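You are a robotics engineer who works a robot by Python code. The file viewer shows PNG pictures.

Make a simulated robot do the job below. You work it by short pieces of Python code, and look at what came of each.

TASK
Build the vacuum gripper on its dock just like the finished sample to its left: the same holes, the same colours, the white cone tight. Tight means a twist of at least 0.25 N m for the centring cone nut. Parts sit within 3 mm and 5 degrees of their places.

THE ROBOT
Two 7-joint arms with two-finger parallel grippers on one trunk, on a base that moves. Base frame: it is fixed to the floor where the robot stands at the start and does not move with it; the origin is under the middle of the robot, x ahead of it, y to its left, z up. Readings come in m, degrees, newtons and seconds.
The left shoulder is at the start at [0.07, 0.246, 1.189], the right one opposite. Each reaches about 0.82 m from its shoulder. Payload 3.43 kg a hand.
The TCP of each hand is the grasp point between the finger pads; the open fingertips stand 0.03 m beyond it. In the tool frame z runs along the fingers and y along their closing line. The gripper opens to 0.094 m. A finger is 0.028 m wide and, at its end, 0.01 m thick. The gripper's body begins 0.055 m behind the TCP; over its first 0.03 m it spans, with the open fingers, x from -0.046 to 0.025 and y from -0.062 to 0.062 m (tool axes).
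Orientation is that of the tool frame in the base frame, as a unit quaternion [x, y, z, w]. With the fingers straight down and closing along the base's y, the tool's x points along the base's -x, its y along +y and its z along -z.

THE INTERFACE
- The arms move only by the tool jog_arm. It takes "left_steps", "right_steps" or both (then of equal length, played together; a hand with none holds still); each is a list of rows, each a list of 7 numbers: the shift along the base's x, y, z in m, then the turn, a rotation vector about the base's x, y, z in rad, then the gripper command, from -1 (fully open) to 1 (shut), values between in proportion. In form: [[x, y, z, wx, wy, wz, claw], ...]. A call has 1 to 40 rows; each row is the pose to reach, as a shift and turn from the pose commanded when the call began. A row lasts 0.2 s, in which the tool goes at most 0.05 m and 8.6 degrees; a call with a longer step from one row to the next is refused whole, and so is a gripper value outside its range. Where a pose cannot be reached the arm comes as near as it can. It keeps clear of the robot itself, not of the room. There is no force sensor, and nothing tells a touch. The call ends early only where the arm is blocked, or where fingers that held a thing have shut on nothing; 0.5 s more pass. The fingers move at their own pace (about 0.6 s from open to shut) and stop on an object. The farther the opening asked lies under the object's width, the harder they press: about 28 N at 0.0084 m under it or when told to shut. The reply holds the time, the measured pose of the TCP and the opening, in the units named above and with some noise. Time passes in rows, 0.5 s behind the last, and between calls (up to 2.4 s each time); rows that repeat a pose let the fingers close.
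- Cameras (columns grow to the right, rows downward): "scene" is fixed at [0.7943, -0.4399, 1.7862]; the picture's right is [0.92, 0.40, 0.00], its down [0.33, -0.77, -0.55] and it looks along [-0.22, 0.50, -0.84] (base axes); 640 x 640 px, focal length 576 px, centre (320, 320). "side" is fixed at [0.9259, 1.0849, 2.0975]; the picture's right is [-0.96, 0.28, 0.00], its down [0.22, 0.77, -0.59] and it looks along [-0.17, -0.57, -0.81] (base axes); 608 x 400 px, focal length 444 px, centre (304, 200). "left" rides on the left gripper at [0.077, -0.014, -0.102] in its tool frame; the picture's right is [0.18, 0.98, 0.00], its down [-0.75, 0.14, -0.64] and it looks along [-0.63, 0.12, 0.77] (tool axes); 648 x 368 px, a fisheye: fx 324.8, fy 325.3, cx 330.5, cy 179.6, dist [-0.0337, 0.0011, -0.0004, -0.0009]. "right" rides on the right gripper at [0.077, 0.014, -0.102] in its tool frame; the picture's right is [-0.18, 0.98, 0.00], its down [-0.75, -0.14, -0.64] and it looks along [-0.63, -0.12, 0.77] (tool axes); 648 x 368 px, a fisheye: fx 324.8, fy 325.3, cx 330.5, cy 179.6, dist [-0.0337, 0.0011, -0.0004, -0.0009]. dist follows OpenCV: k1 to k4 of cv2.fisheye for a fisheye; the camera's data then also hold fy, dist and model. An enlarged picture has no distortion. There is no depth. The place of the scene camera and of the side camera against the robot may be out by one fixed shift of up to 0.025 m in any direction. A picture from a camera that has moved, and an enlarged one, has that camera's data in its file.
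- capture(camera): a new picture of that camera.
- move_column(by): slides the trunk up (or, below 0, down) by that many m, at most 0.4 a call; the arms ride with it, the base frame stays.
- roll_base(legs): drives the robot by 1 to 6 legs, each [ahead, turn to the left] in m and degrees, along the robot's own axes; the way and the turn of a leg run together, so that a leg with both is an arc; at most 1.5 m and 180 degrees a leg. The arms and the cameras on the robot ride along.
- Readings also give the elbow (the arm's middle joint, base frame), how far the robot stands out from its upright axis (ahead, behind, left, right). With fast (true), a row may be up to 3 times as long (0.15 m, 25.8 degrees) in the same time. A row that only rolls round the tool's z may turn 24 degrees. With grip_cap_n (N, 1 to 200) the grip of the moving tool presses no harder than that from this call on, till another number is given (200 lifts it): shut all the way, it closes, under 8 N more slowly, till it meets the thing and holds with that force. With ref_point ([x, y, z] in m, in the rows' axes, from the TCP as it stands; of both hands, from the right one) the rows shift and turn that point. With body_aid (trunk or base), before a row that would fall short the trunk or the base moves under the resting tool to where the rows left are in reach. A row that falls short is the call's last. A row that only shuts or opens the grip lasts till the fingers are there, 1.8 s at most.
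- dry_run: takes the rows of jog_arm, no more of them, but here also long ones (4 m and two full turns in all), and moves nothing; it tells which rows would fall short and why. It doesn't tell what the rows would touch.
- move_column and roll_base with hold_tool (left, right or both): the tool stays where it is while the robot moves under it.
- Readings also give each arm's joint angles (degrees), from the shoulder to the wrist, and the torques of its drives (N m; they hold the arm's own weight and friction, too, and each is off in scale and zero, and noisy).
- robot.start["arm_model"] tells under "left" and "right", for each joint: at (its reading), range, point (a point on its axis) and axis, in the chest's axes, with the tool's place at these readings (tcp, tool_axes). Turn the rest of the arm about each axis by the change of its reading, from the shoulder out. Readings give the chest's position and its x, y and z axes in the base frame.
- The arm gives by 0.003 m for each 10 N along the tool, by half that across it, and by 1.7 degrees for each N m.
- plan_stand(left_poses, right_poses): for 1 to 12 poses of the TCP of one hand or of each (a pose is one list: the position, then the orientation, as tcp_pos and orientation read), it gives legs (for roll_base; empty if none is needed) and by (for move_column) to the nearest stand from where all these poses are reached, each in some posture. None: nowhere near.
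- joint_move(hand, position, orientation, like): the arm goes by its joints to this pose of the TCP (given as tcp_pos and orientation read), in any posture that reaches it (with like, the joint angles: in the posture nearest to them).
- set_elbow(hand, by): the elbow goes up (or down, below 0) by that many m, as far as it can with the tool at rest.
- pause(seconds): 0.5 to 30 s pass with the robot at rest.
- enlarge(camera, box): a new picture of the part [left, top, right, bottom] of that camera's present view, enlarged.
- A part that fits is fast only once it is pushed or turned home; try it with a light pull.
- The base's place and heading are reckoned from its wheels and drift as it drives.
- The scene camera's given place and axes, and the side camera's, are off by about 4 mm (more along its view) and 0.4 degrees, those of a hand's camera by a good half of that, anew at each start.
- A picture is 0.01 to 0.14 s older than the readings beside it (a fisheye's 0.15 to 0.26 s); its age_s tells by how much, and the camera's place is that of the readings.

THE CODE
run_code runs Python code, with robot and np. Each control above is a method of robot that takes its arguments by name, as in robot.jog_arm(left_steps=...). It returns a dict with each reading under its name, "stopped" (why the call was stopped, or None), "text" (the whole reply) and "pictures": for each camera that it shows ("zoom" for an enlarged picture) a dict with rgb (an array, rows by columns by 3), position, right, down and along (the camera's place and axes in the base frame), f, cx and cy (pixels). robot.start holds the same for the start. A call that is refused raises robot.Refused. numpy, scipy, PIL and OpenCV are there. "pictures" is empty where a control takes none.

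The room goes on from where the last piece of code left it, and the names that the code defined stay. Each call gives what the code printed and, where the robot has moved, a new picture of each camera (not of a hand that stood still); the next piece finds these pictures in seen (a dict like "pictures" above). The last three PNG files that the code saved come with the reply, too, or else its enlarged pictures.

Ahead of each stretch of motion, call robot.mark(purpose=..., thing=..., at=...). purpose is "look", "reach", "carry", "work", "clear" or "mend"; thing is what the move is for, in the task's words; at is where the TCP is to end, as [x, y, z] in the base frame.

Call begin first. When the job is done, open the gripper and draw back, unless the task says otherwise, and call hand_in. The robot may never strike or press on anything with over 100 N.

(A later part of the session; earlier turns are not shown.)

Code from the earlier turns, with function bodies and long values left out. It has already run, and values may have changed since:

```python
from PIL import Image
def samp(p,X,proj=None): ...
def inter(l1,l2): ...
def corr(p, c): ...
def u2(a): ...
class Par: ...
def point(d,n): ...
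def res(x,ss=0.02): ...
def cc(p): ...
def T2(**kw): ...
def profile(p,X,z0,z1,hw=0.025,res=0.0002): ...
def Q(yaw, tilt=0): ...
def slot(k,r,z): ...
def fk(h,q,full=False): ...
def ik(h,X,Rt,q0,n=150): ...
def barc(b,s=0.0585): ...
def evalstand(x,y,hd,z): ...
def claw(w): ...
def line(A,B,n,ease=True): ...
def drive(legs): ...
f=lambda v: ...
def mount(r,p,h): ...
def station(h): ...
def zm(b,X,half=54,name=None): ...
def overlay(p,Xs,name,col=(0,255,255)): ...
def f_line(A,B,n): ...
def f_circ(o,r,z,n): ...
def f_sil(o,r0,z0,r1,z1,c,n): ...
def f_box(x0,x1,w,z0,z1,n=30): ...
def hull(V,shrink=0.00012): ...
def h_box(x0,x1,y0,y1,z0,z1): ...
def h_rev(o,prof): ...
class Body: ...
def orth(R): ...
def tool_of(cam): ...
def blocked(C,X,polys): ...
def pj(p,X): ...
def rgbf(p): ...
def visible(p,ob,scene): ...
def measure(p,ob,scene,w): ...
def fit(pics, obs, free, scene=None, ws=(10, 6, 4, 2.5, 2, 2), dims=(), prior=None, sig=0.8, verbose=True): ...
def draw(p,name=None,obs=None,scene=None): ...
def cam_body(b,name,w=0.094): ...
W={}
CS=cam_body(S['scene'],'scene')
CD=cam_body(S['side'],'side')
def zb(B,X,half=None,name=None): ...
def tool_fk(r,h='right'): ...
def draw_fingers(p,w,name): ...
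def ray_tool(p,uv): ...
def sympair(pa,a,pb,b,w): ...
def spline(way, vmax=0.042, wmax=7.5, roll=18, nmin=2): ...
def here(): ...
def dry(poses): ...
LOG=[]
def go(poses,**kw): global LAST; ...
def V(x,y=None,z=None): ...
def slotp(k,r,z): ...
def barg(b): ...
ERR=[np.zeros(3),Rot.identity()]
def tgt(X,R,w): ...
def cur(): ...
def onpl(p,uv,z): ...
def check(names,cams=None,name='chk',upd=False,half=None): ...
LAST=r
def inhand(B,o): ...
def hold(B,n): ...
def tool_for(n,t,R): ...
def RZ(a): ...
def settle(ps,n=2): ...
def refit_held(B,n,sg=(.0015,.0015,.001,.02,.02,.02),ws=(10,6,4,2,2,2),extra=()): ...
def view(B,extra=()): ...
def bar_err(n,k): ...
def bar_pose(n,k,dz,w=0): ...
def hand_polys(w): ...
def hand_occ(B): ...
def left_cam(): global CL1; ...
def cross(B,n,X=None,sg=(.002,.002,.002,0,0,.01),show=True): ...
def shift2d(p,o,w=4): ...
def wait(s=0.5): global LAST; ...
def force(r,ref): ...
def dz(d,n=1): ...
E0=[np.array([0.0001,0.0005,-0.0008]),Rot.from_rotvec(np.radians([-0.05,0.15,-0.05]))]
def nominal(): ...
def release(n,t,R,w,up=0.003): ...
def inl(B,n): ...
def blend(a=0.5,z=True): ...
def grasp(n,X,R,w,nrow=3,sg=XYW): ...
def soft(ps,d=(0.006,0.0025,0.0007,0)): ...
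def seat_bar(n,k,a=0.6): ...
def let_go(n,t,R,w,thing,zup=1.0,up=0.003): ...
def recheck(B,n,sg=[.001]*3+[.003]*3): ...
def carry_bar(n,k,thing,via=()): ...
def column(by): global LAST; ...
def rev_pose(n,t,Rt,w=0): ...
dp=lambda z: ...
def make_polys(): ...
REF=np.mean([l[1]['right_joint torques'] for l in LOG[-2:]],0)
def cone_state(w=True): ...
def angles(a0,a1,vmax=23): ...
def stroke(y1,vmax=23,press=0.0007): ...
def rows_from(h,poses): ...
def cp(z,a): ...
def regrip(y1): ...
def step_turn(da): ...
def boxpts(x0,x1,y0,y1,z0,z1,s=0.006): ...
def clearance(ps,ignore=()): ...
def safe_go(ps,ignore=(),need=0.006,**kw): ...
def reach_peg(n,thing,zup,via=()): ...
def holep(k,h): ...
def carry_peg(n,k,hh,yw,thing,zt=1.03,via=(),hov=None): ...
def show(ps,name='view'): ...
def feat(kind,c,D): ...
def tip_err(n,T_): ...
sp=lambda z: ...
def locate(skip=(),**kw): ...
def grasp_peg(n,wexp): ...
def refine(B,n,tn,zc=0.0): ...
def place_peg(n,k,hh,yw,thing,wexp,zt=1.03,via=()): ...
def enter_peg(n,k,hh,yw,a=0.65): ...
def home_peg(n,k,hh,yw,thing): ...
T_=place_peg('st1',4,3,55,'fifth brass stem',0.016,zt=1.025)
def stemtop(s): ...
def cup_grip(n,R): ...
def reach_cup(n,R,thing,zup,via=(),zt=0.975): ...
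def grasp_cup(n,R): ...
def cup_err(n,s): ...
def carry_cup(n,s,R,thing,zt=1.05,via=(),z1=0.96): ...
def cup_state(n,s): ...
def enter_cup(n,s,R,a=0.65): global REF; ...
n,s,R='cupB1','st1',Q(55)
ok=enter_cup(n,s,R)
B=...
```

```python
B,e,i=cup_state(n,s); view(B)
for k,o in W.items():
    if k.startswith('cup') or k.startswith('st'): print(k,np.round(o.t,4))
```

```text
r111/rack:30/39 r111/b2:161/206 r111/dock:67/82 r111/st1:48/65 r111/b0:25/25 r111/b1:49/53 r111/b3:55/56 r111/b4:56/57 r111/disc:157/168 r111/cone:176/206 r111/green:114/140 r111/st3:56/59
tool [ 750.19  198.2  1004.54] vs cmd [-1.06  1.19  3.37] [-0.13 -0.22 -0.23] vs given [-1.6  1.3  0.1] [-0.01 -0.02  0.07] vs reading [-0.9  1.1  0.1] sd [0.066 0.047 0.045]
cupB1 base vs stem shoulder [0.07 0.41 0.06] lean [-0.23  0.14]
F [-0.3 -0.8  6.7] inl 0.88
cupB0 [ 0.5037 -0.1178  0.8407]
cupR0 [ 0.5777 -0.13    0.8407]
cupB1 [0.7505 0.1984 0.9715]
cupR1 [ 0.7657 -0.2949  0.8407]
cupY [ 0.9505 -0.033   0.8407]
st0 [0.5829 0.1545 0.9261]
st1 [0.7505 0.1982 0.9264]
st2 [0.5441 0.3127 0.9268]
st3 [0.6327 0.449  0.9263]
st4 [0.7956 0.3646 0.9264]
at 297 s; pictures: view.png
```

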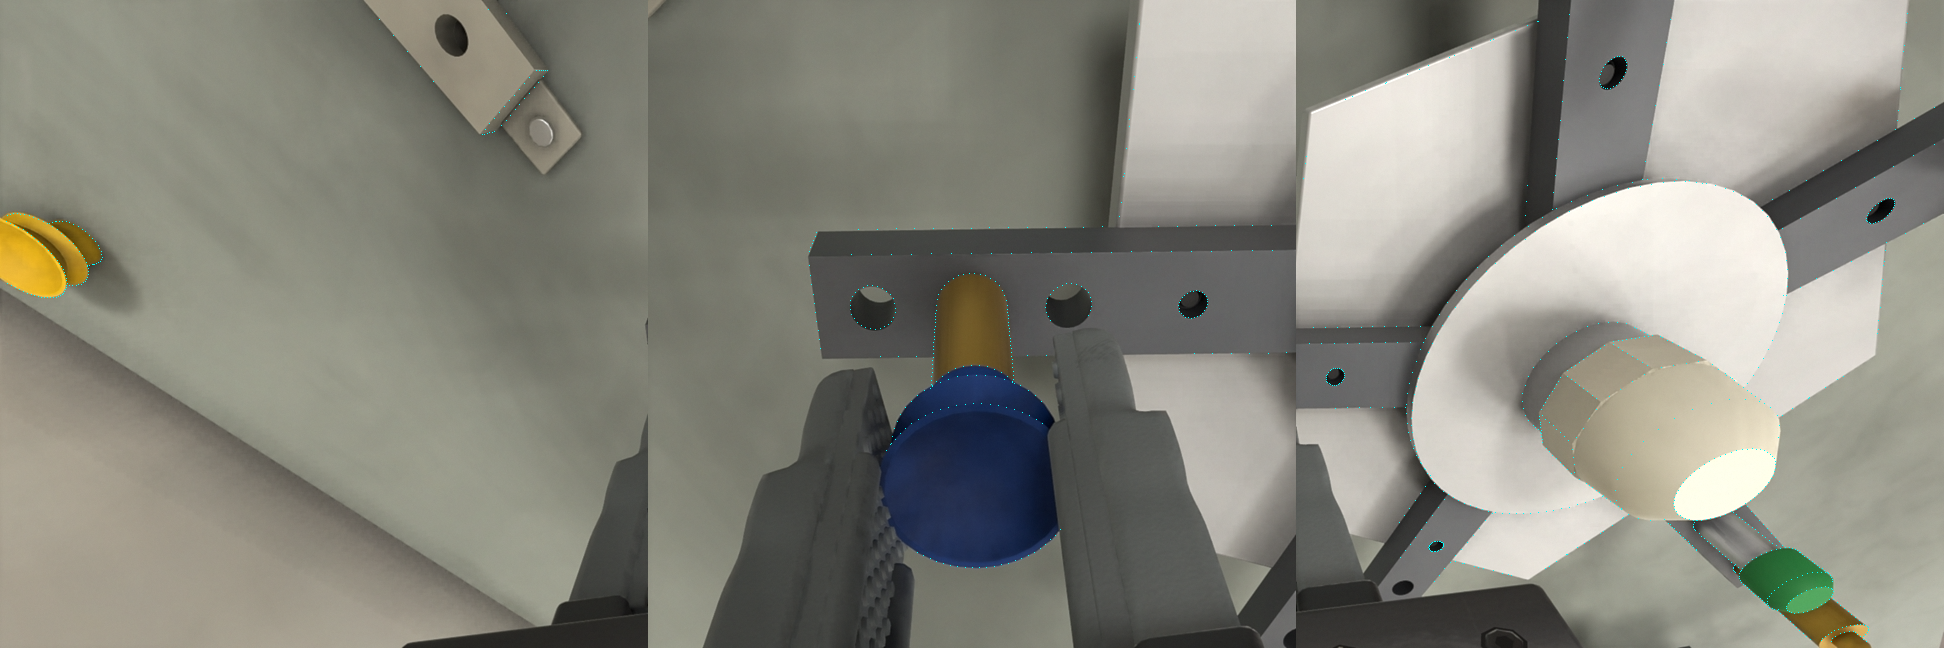

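```python
T_=stemtop(s).copy(); ST0=W[s].t.copy()
robot.mark(purpose='work',thing='first blue cup: press home and try with a light pull',at=list(rev_pose(n,T_,R)[0]))
P=lambda dz: rev_pose(n,T_+[0,0,dz],R)
go([P(-.0045),P(-.0065),P(-.007)]); print('F',force(LAST,REF))
B,e,i=cup_state(n,s)
go([P(-.004),P(-.001),P(.001),P(.002)]); print('F',force(LAST,REF))
B,e,i=cup_state(n,s)
L=left_cam()
show([zb(B,ST0+[0,0,.005],30),zb(B,T_,30),zb(L,T_,22),zb(CS,T_,30)],'pull')
```

```text
t 297.6 rows 3 tcp [0.7511, 0.1975, 1.0043] err [-0.1  0.5  7.1] [-0.01 -0.42 -0.13] w 0.0295 chest 1.1649
   q [122.4, 41.3, 53.3, 98.0, -41.2, -88.0, 35.0] tau [8.73, -2.29, 2.49, -0.22, 0.22, 0.48, 0.03]
F [ 0.5 -1.  16.7]
r112/rack:31/39 r112/b2:158/207 r112/dock:66/82 r112/st1:36/66 r112/b0:26/26 r112/b1:49/53 r112/b3:55/56 r112/b4:56/57 r112/disc:154/168 r112/cone:177/206 r112/green:115/140 r112/st3:59/60
tool [ 750.32  198.47 1004.48] vs cmd [-0.92  1.46  7.31] [-0.12 -0.28 -0.25] vs given [-2.  -0.2 -0.1] [ 0.08  0.16 -0.06] vs reading [-0.8  1.   0.2] sd [0.065 0.047 0.045]
cupB1 base vs stem shoulder [ 0.24  0.68 -0.  ] lean [-0.29  0.13]
F [ 0.5 -1.  16.7] inl 0.89
t 298.7 rows 4 tcp [0.7511, 0.1972, 1.0052] err [-0.1  0.2 -1. ] [-0.07 -0.07 -0.13] w 0.0295 chest 1.1648
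   q [122.8, 41.4, 53.0, 98.2, -40.6, -88.2, 35.0] tau [17.03, -2.39, 7.92, -3.08, 0.07, -0.05, 0.03]
F [-0.5 -0.7 -1. ]
r113/rack:34/39 r113/b2:154/206 r113/dock:77/84 r113/st1:14/66 r113/b0:26/29 r113/b1:49/53 r113/b3:55/56 r113/b4:56/57 r113/disc:153/168 r113/cone:177/206 r113/green:113/140 r113/st3:64/65
tool [ 750.87  197.83 1004.58] vs cmd [-0.37  0.82 -1.58] [ 0.   -0.04 -0.24] vs given [-1.5 -1.2 -0.3] [0.14 0.11 0.02] vs reading [-0.2  0.6 -0.6] sd [0.066 0.047 0.046]
cupB1 base vs stem shoulder [0.65 0.11 0.1 ] lean [-0.05  0.01]
F [-0.5 -0.7 -1. ] inl 0.89
at 299 s; pictures: scene, side
```

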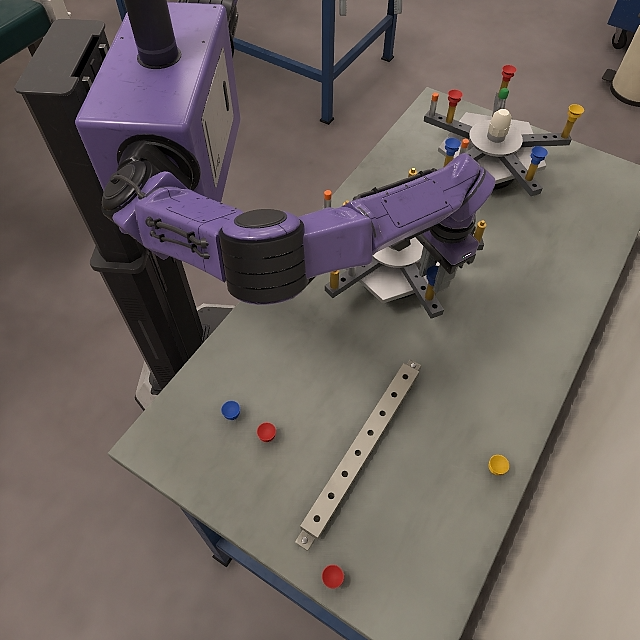

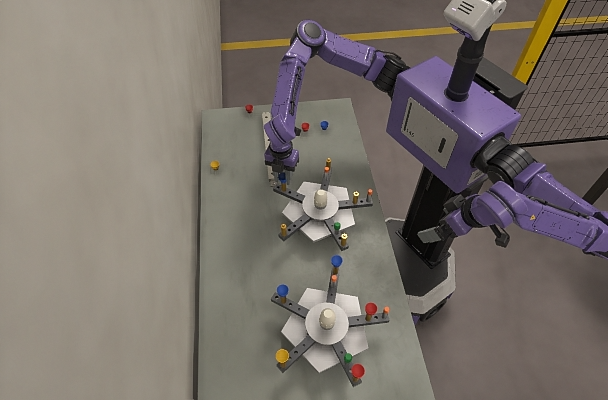

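```python
ps=[zb(B,ST0+[0,0,.005],30),zb(L,T_,22),zb(CS,T_,30)]
Image.fromarray(np.hstack([np.array(Image.fromarray(draw(p)).resize((640,640))) for p in ps])).save('pull2.png')
```

```text
at 299 s; pictures: pull2.png
```

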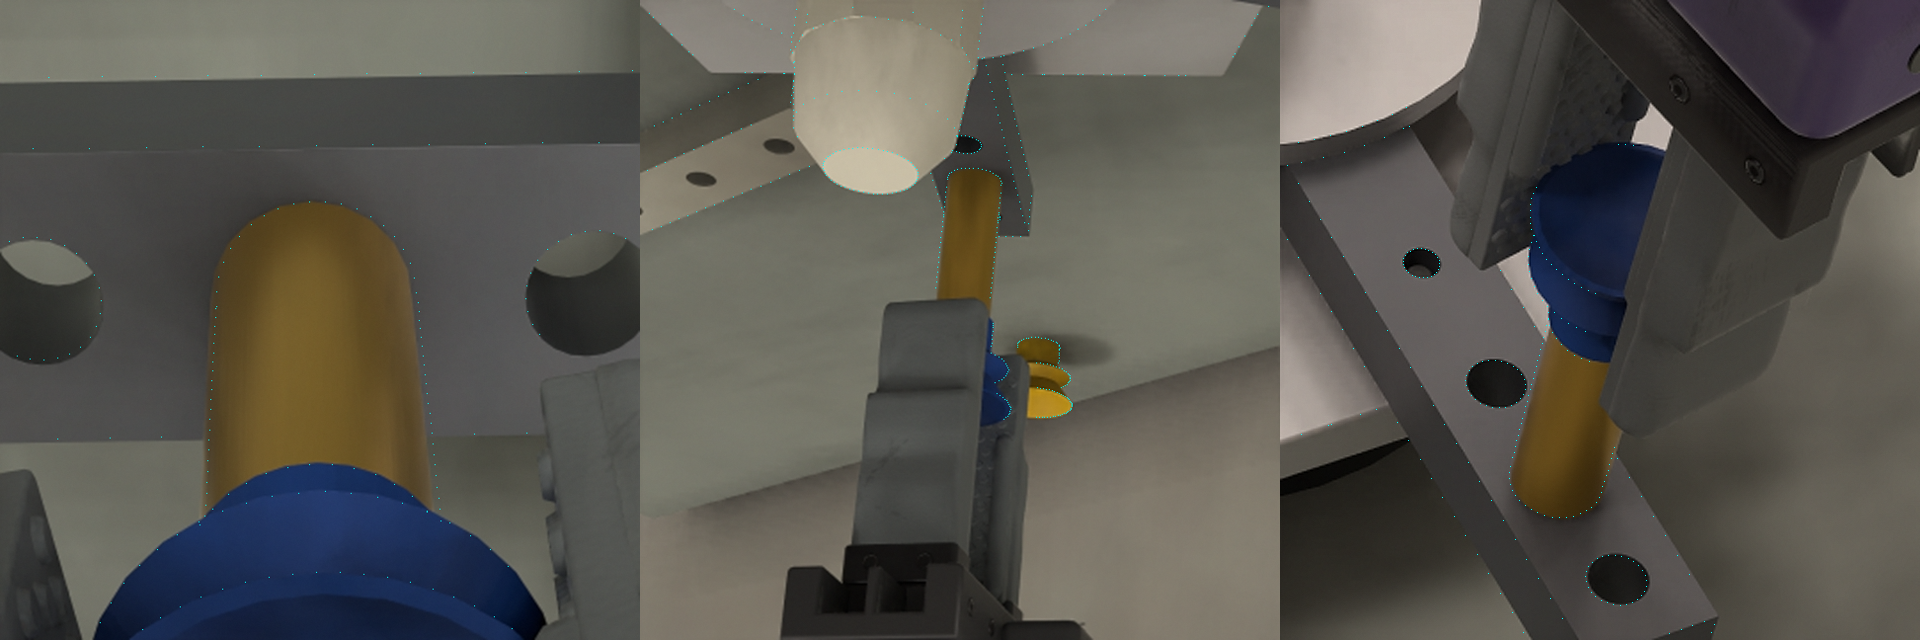

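```python
wait()
B,e,i=cup_state(n,s)
L=left_cam()
ps=[zb(B,ST0+[0,0,.005],30),zb(L,T_,22),zb(CS,T_,30)]
Image.fromarray(np.hstack([np.array(Image.fromarray(draw(p)).resize((640,640))) for p in ps])).save('pull2.png')
```

```text
t 299.2 [0.7512, 0.1973, 1.0056] tau [16.28, -1.78, 8.25, -3.39, 0.03, 0.01, 0.01]
r114/rack:36/39 r114/b2:161/210 r114/dock:79/84 r114/st1:38/76 r114/b0:26/29 r114/b1:50/53 r114/b3:55/56 r114/b4:56/57 r114/disc:157/168 r114/cone:177/206 r114/green:113/140 r114/st3:63/65
tool [ 750.79  198.15 1005.28] vs cmd [-0.46  1.14 -0.88] [-0.11 -0.08 -0.24] vs given [-1.7 -0.7  0.2] [0.   0.09 0.03] vs reading [-0.4  0.8 -0.3] sd [0.065 0.044 0.044]
cupB1 base vs stem shoulder [0.59 0.36 0.8 ] lean [-0.09  0.12]
F [-1.6 -1.2  0.2] inl 0.87
at 299 s; pictures: scene, side, pull2.png
```

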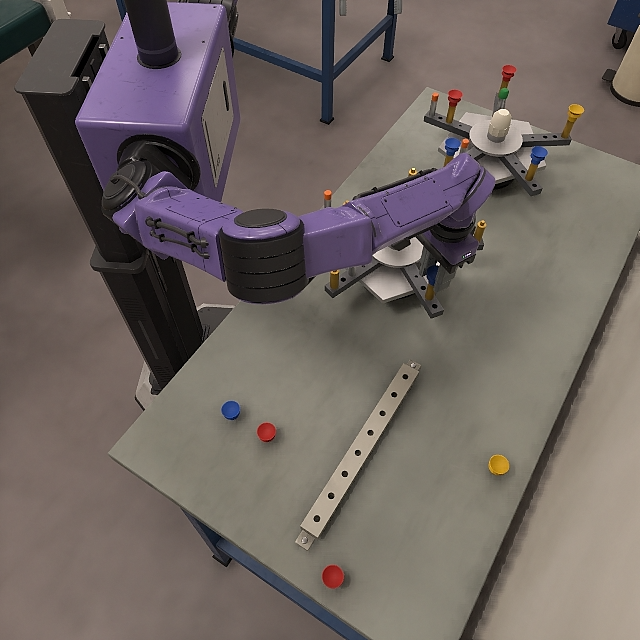

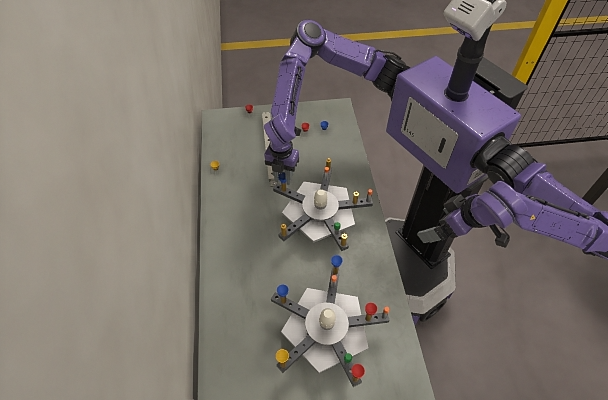

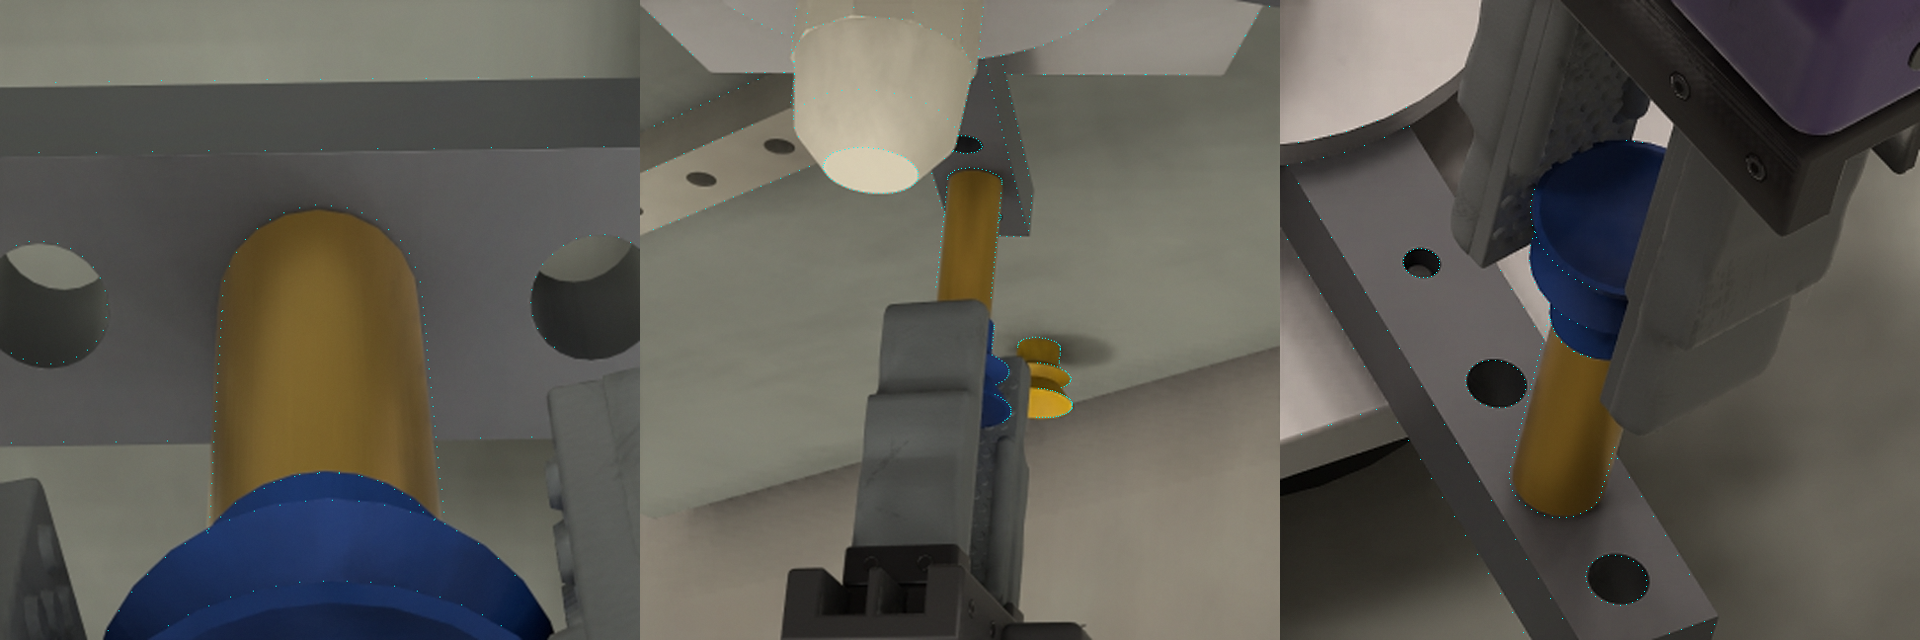

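```python
o=W[s]; t0,R0=o.t.copy(),o.R.copy()
near=[q for q in W.values() if np.linalg.norm(q.t-o.t)<0.3 and q.name!='Scone']
ps=[zb(B,ST0+[0,0,.005],40),zb(L,ST0+[0,0,.02],22),zb(CS,ST0+[0,0,.02],40),zb(CD,ST0+[0,0,.02],40)]
fit(ps,near,{o:[.0005,.0005,.002,.02,.02,0]},ws=(6,4,3,2,2),verbose=False)
print(np.round((o.t-t0)*1e3,2),np.round(o.sd[:3]*1e3,2),np.degrees(o.R[:2,2]))
o.t,o.R=t0,R0
```

```text
[ 0.57  0.09 -0.02] [0.03 0.03 0.08] [-0.7059 -0.3469]
at 299 s; pictures: 1116_zoom.png, 1117_zoom.png, 1118_zoom.png
```

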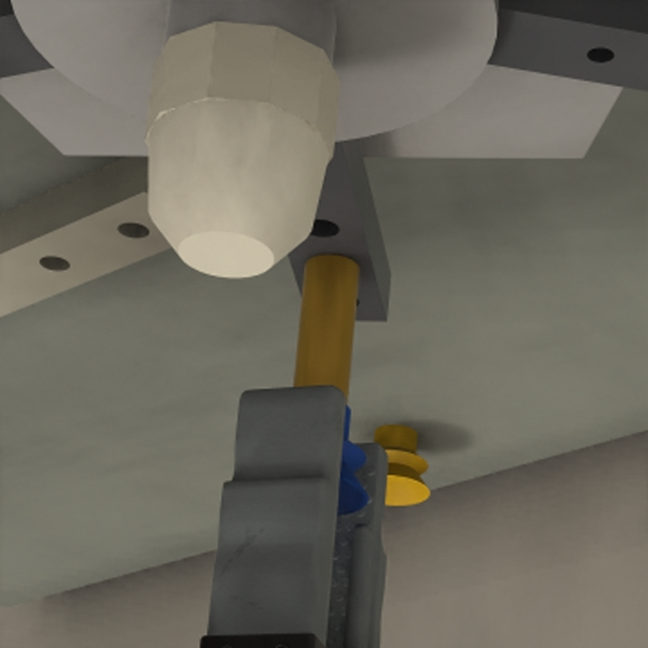

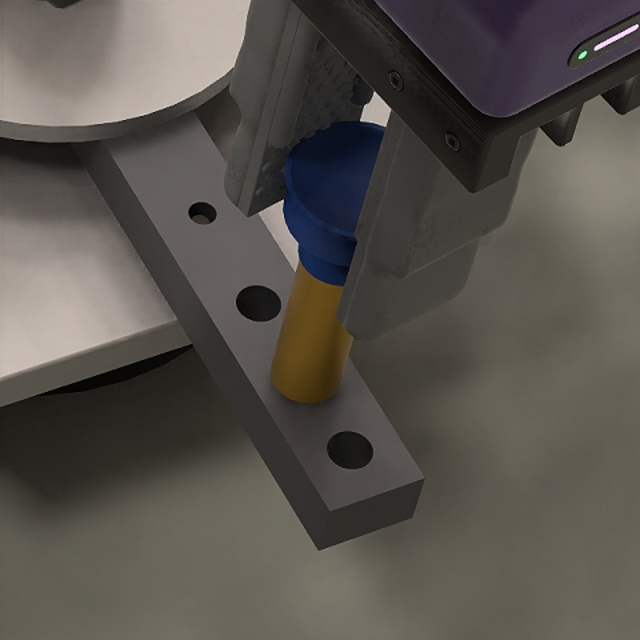

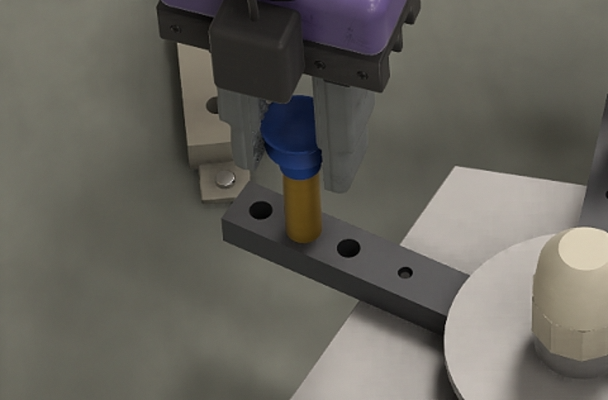

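```python
h=here(); keepERR=list(ERR); nominal()
for yaw,tilt in [(0,0),(10,5),(10,10),(20,10),(10,15),(20,15),(10,20),(25,20)]:
    Rr=Q(yaw,tilt); g=cup_grip('cupY',Rr); e=stemtop('st4')+[0,0,.02]-Rr.apply([0,0,.015])
    way=[(V(h[0],1.06),h[1],0.),tgt(V(g,.975),Rr,.05),tgt(g,Rr,.05),tgt(V(g,.96),Rr,0),tgt(V(e,1.05),Rr,0),tgt(e,Rr,0)]
    print(yaw,tilt,np.round(g,3),dry(way)[:330])
ERR[:]=keepERR
print(LAST['text'])
```

```text
0 0 [ 0.951 -0.033  0.876] every row is in reach
10 5 [ 0.949 -0.033  0.876] every row is in reach
10 10 [ 0.948 -0.033  0.875] every row is in reach
20 10 [ 0.948 -0.034  0.875] every row is in reach
10 15 [ 0.947 -0.034  0.875] every row is in reach
20 15 [ 0.947 -0.034  0.875] every row is in reach
10 20 [ 0.945 -0.034  0.875] every row is in reach
25 20 [ 0.946 -0.035  0.875] every row is in reach
time_s: 299.2
left_tcp_pos: [0.4642, 0.6112, 1.2055]
left_orientation: [0.508, 0.824, -0.132, 0.214]
left_width: 0.0939
left_joint angles: [162.1, 80.9, 50.4, 116.3, -9.0, -112.9, -3.3]
left_joint torques: [7.87, -8.2, 7.04, -1.33, 0.18, 0.35, -0.02]
left_elbow: [0.129, 0.7609, 1.2244]
right_tcp_pos: [0.7512, 0.1973, 1.0056]
right_orientation: [-0.461, 0.887, 0.006, -0.004]
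right_width: 0.0295
right_joint angles: [122.8, 41.4, 53.1, 98.2, -40.6, -88.2, 35.0]
right_joint torques: [16.28, -1.78, 8.25, -3.39, 0.03, 0.01, 0.01]
right_elbow: [0.5876, -0.0835, 1.2795]
trunk travel left (down, up): [-0.745, 0.095]
robot x, y, heading: [0.1933, 0.2274, 18.6]
stands out: [0.578, 0.272, 0.598, 0.5]
chest position: [0.1927, 0.2267, 1.1649]
chest axes: [[0.9481, 0.3181, -0.0002], [-0.3181, 0.9481, 0.0], [0.0002, 0.0001, 1.0]]
at 299 s; pictures: scene, side
```

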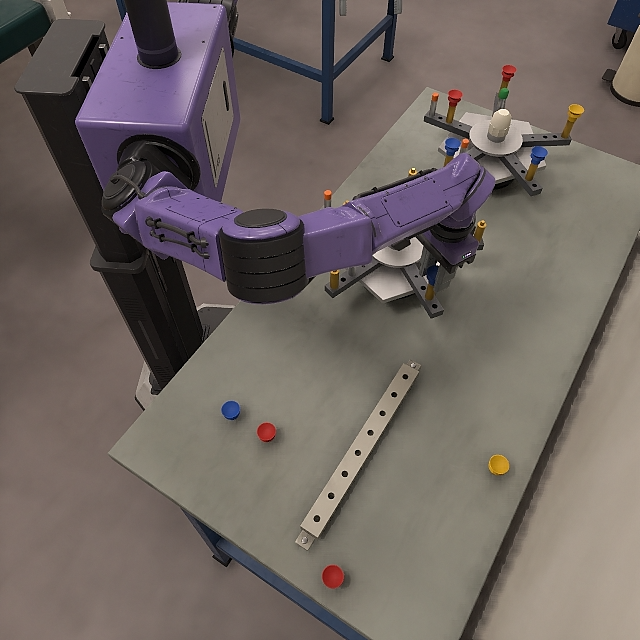

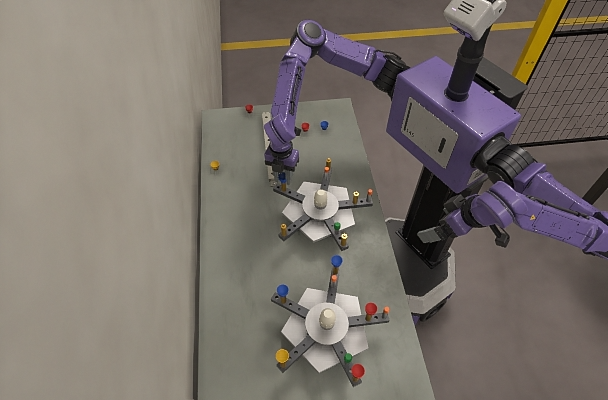

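```python
robot.mark(purpose='work',thing='first blue cup: press home',at=list(P(0)[0]))
go([P(0),P(-.002),P(-.003)])
B,e,i=cup_state(n,s); assert abs(e[2])<0.4
let_go('cupB1',stemtop('st1'),np.eye(3),.05,'first blue cup',zup=1.06,up=0.003)
n,s,R='cupY','st4',Q(35,10)
B=reach_cup(n,R,'yellow cup',1.06)
view(B)
recheck(B,'cupB1',[.001]*3+[.01,.01,0])
```

```text
t 299.8 rows 3 tcp [0.7509, 0.1973, 1.0051] err [-0.3  0.3  3.9] [ 0.04 -0.53 -0.18] w 0.0295 chest 1.1644
   q [122.9, 41.6, 52.9, 98.6, -41.3, -87.7, 35.0] tau [13.22, -1.81, 5.85, -1.33, 0.32, 0.06, 0.05]
r115/rack:34/39 r115/b2:153/206 r115/dock:77/82 r115/st1:55/65 r115/b0:26/26 r115/b1:49/53 r115/b3:55/56 r115/b4:56/57 r115/disc:156/168 r115/cone:173/206 r115/green:113/139 r115/st3:58/61
tool [ 750.11  197.99 1004.57] vs cmd [-1.13  0.98  3.4 ] [-0.03 -0.28 -0.24] vs given [-1.9  0.8  0.1] [ 0.    0.25 -0.02] vs reading [-0.8  0.7 -0.5] sd [0.066 0.047 0.044]
cupB1 base vs stem shoulder [0.03 0.25 0.09] lean [-0.29  0.04]
F [1.7 0.3 5.8] inl 0.89
t 300.6 rows 3 tcp [0.7515, 0.197, 1.004] err [ 0.3 -0.  -0.2] [ 0.23  0.09 -0.29] w 0.0505 chest 1.1642
   q [122.7, 41.6, 53.0, 98.2, -40.5, -87.8, 34.6] tau [16.6, -1.5, 7.9, -2.72, 0.04, -0.05, 0.0]
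clearance (0.0039, 'cupB1', 0)
Traceback (most recent call last):
  File "code82", line 7, in <module>
    B=reach_cup(n,R,'yellow cup',1.06)
  File "code73", line 7, in reach_cup
    safe_go(spline([h,(V(h[0],zup),h[1],h[2]),*via,tgt(V(g,zt),R,w),tgt(g+[0,0,.035],R,w)],vmax=0.044,wmax=8.2),need=0.004)
    ~~~~~~~^^^^^^^^^^^^^^^^^^^^^^^^^^^^^^^^^^^^^^^^^^^^^^^^^^^^^^^^^^^^^^^^^^^^^^^^^^^^^^^^^^^^^^^^^^^^^^^^^^^^^^^^^^^^^^^^
  File "code63", line 25, in safe_go
    c=clearance(ps,ignore); print('clearance',c); assert c[0]>need,c
                                                         ^^^^^^^^^
AssertionError: (0.0039, 'cupB1', 0)
at 301 s; pictures: scene, right, side, 1130_zoom.png, 1131_zoom.png, 1132_zoom.png
```

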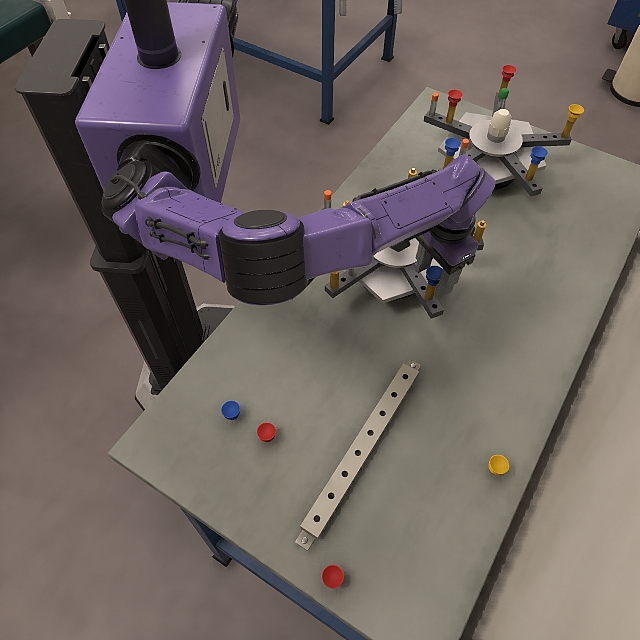

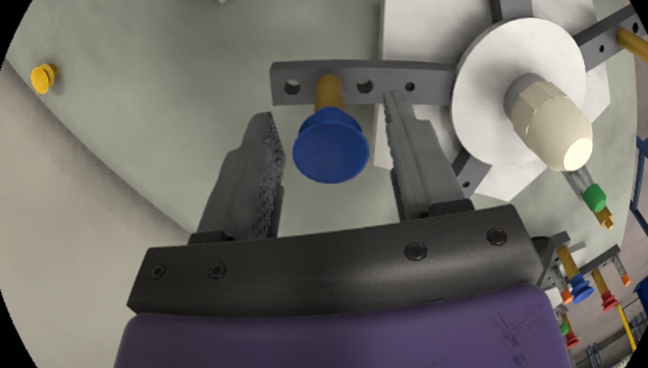

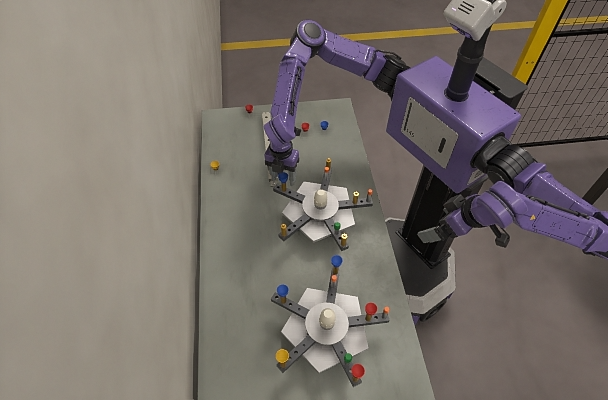

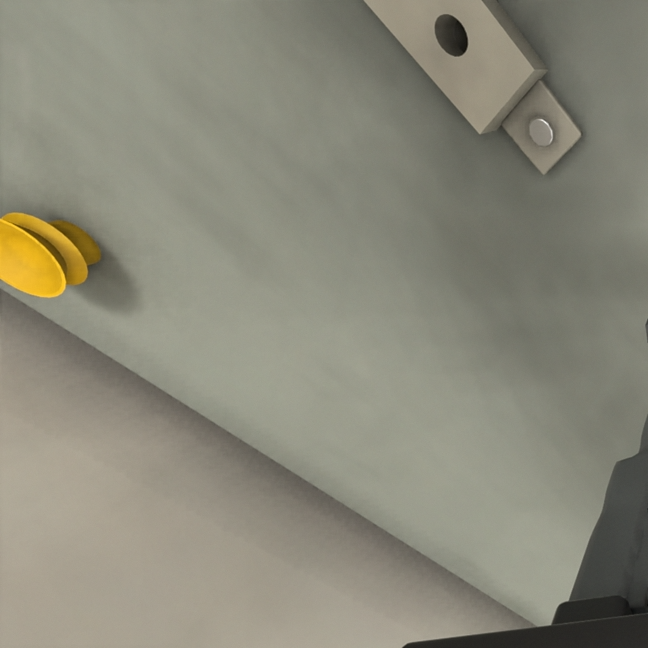

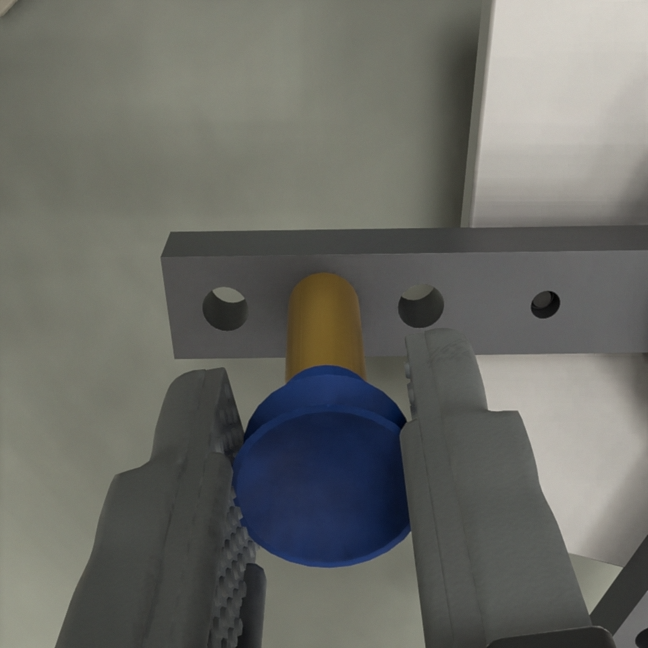

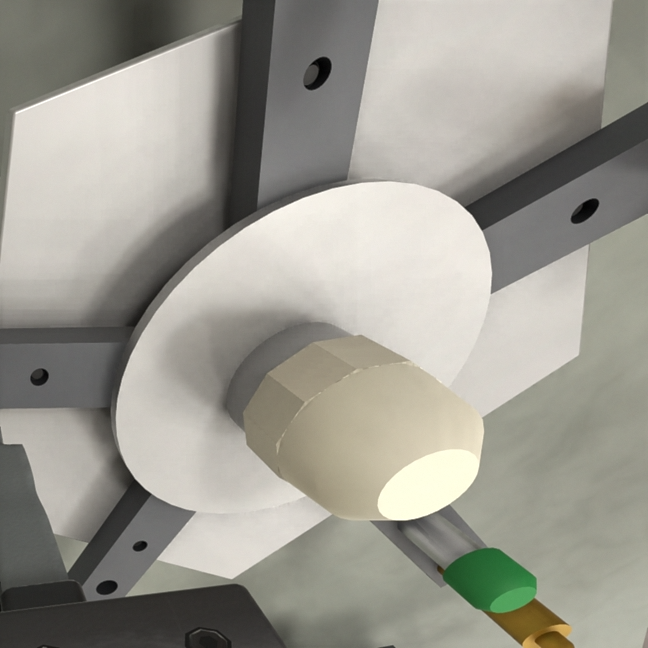

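```python
def cup_gap(ps,name):
    # true least distance of the finger boxes to the cup taken as a cylinder
    o=W[name]; best=9; prev=here()
    for P_ in ps:
        for X,Rr,c in line(prev,P_,6,False):
            w=(1-c)*0.047; pts=[]
            for s_ in(-1,1): pts+=[boxpts(-.014,.014,s_*w/2,s_*(w/2+.010),.01,.03),boxpts(-.015,.015,s_*w/2,s_*(w/2+.0145),-.055,.01)]
            Pw=Rr.apply(np.vstack(pts))+X+E0[0]-o.t
            d=np.hypot(np.maximum(np.hypot(Pw[:,0],Pw[:,1])-.016,0),np.maximum(Pw[:,2]-.027,0)); best=min(best,d.min())
        prev=P_
    return best
def reach_cup(n,R,thing,zup,via=(),zt=0.975,left=None,move=True):
    g=cup_grip(n,R); h=here(); w=0.05
    ps=spline([h,*([(V(h[0],zup),h[1],h[2])] if zup else []),*via,tgt(V(g,zt),R,w),tgt(g+[0,0,.035],R,w)],vmax=0.044,wmax=8.2)
    if left: d=cup_gap(ps,left); print('gap to',left,round(d,4)); assert d>0.006
    if not move: return ps
    robot.mark(purpose='reach',thing=thing,at=list(g))
    safe_go(ps,ignore=[left],need=0.005)
    B=locate(); print('inl',inl(B,n)); return B
ps=reach_cup(n,R,'yellow cup',1.06,left='cupB1',move=False)
for p in ps: print(np.round(p[0],4))
B=reach_cup(n,R,'yellow cup',1.06,left='cupB1')
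view(B)
```

```text
gap to cupB1 0.0074
[0.7512 0.197  1.0175]
[0.7549 0.1927 1.0471]
[0.7739 0.1704 1.0502]
[0.8007 0.139  1.0387]
[0.8268 0.1083 1.0275]
[0.8529 0.0777 1.0163]
[0.879  0.0471 1.005 ]
[0.9051 0.0164 0.9938]
[ 0.9318 -0.0148  0.9821]
[ 0.9474 -0.0331  0.9587]
[ 0.9491 -0.0351  0.9237]
[ 0.9491 -0.0351  0.9104]
gap to cupB1 0.0074
clearance (0.0118, 'cupY', 11)
t 303.6 rows 12 tcp [0.951, -0.0347, 0.9126] err [1.9 0.4 2.2] [ 0.19 -0.12  0.11] w 0.0505 chest 1.1647
   q [99.5, 47.8, 54.2, 48.7, -40.1, -75.4, -1.5] tau [18.76, -1.13, 5.5, -2.81, -0.02, 0.16, 0.05]
r116/cupY:114/123
tool [950.82 -32.94 912.56] vs cmd [1.72 2.21 2.19] [0.17 0.04 0.08] vs given [-0.5  0.6  0.5] [-0.02  0.04  0.03] vs reading [-0.2  1.8 -0. ] sd [0.392 0.524 0.273]
inl 0.943089430894309
at 304 s; pictures: scene, right, side, view.png
```

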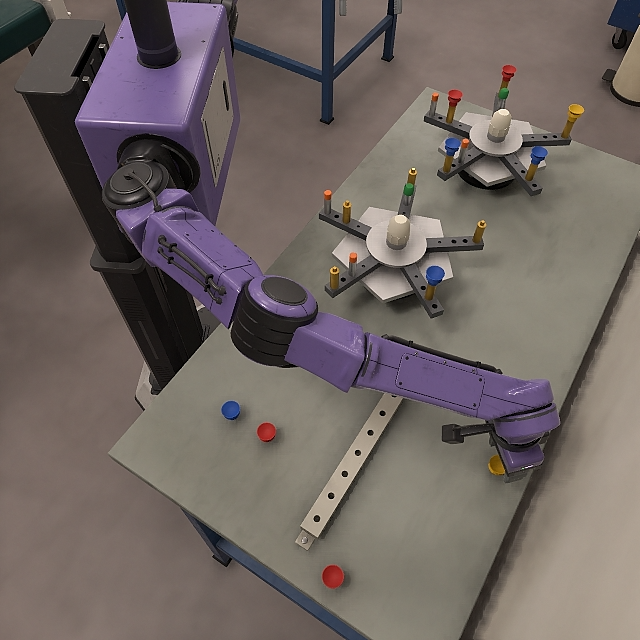

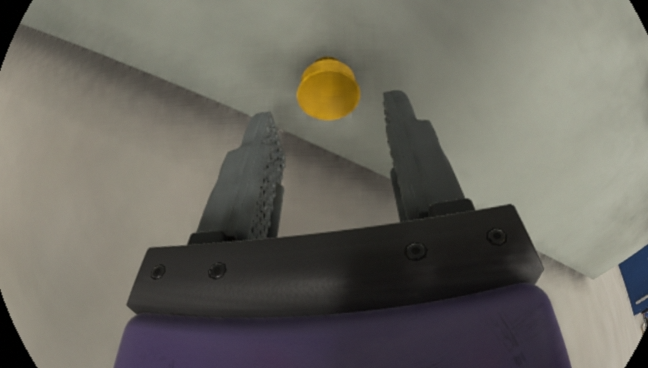

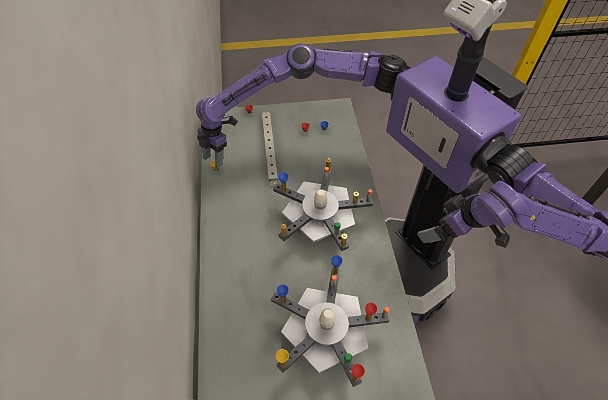

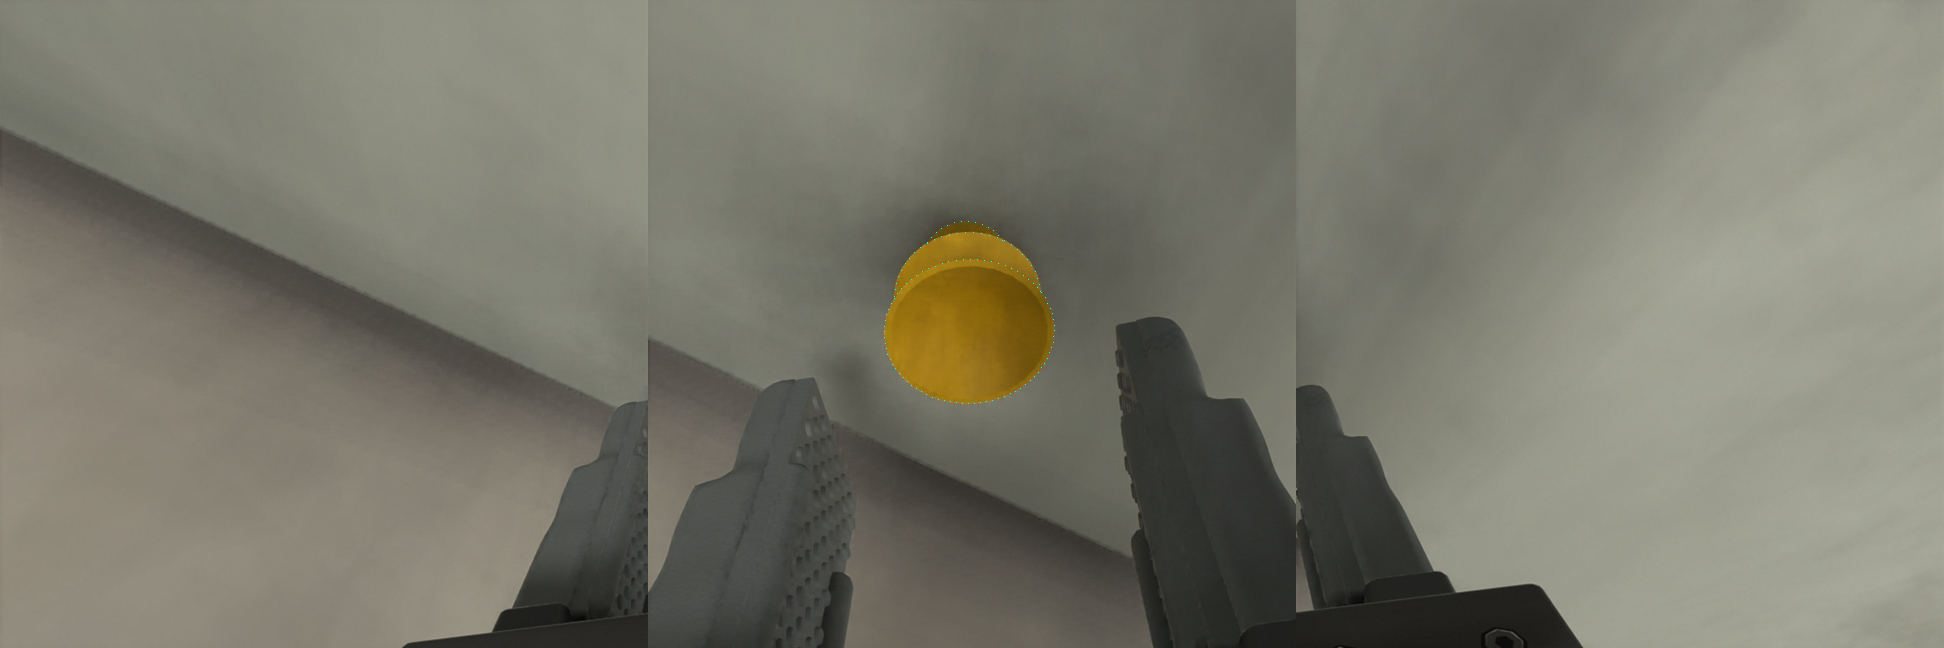

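```python
B=grasp_cup(n,R)
R=Q(45,10)
B=carry_cup(n,s,R,'yellow cup',zt=1.055,via=[tgt(V(0.885,0.16,1.02),Q(40,10),0)],z1=0.92)
ok=refine(B,n,s); e=cup_err(n,s); print(ok)
```

```text
t 305.7 rows 7 tcp [0.9506, -0.0372, 0.8749] err [ 2.2 -1.6 -0.5] [ 0.23 -0.13  0.12] w 0.0296 chest 1.1647
   q [94.5, 46.7, 54.8, 46.1, -40.2, -71.3, -4.7] tau [18.23, -0.72, 5.3, -3.45, 0.06, 0.14, -0.04]

tool [950.08 -35.68 875.54] vs cmd [ 1.71 -0.08  0.17] [0.13 0.06 0.04] vs given [-1.7  1.3 -0. ] [-0.05 -0.01  0.03] vs reading [-0.5  1.5  0.6] sd [1.5 1.5 1.5]
moved [ 2.32 -1.99  0.  ] in hand (array([ 3.1158, -1.0338, 32.8221]), array([  2.1796, -10.1857,  34.9466])) inl 0.9887640449438202
cupY: [952.85 -34.94 840.7 ] yaw -0.34 lean [-1.    1.84]
clearance (0.0317, 'cupB1', 8)
t 309.7 rows 18 tcp [0.795, 0.3616, 1.0148] err [ 0.3 -0.2 -0.4] [ 0.23 -0.12 -0.13] w 0.0296 chest 1.1643
   q [113.8, 15.9, 59.0, 71.4, -39.5, -77.9, 42.0] tau [18.9, 0.78, 6.77, -3.96, -0.08, 0.15, -0.03]
t 310.2 [0.795, 0.3616, 1.0148] tau [19.54, 1.16, 7.07, -3.88, -0.01, 0.09, 0.01]
r118/dock:18/29 r118/b3:70/85 r118/st4:90/105 r118/b0:16/16 r118/st3:26/26 r118/Sb3:141/151 r118/Sorange3:109/125 r118/Sstem3:70/72 r118/Scup3:138/140 r118/Sb4:103/103 r118/Sstem4:6/6 r118/Sdisc:92/103
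tool [ 793.81  363.54 1014.77] vs cmd [-0.85  1.77 -0.42] [ 0.2   0.08 -0.03] vs given [-1.7  0.5 -0.5] [ 0.01  0.15 -0.  ] vs reading [-1.2  1.9 -0. ] sd [0.086 0.043 0.068]
inl 1.0
cupY base vs stem shoulder [-0.16  1.16 10.48] lean [ 0.02 -0.16]
refined [ 0.03 -0.06  0.03] sd [0.04 0.04 0.05] inl 1.0
cupY base vs stem shoulder [-0.21  1.16 10.51] lean [ 0.03 -0.11]
True
at 310 s; pictures: scene, right, side, view.png, hover.png
```

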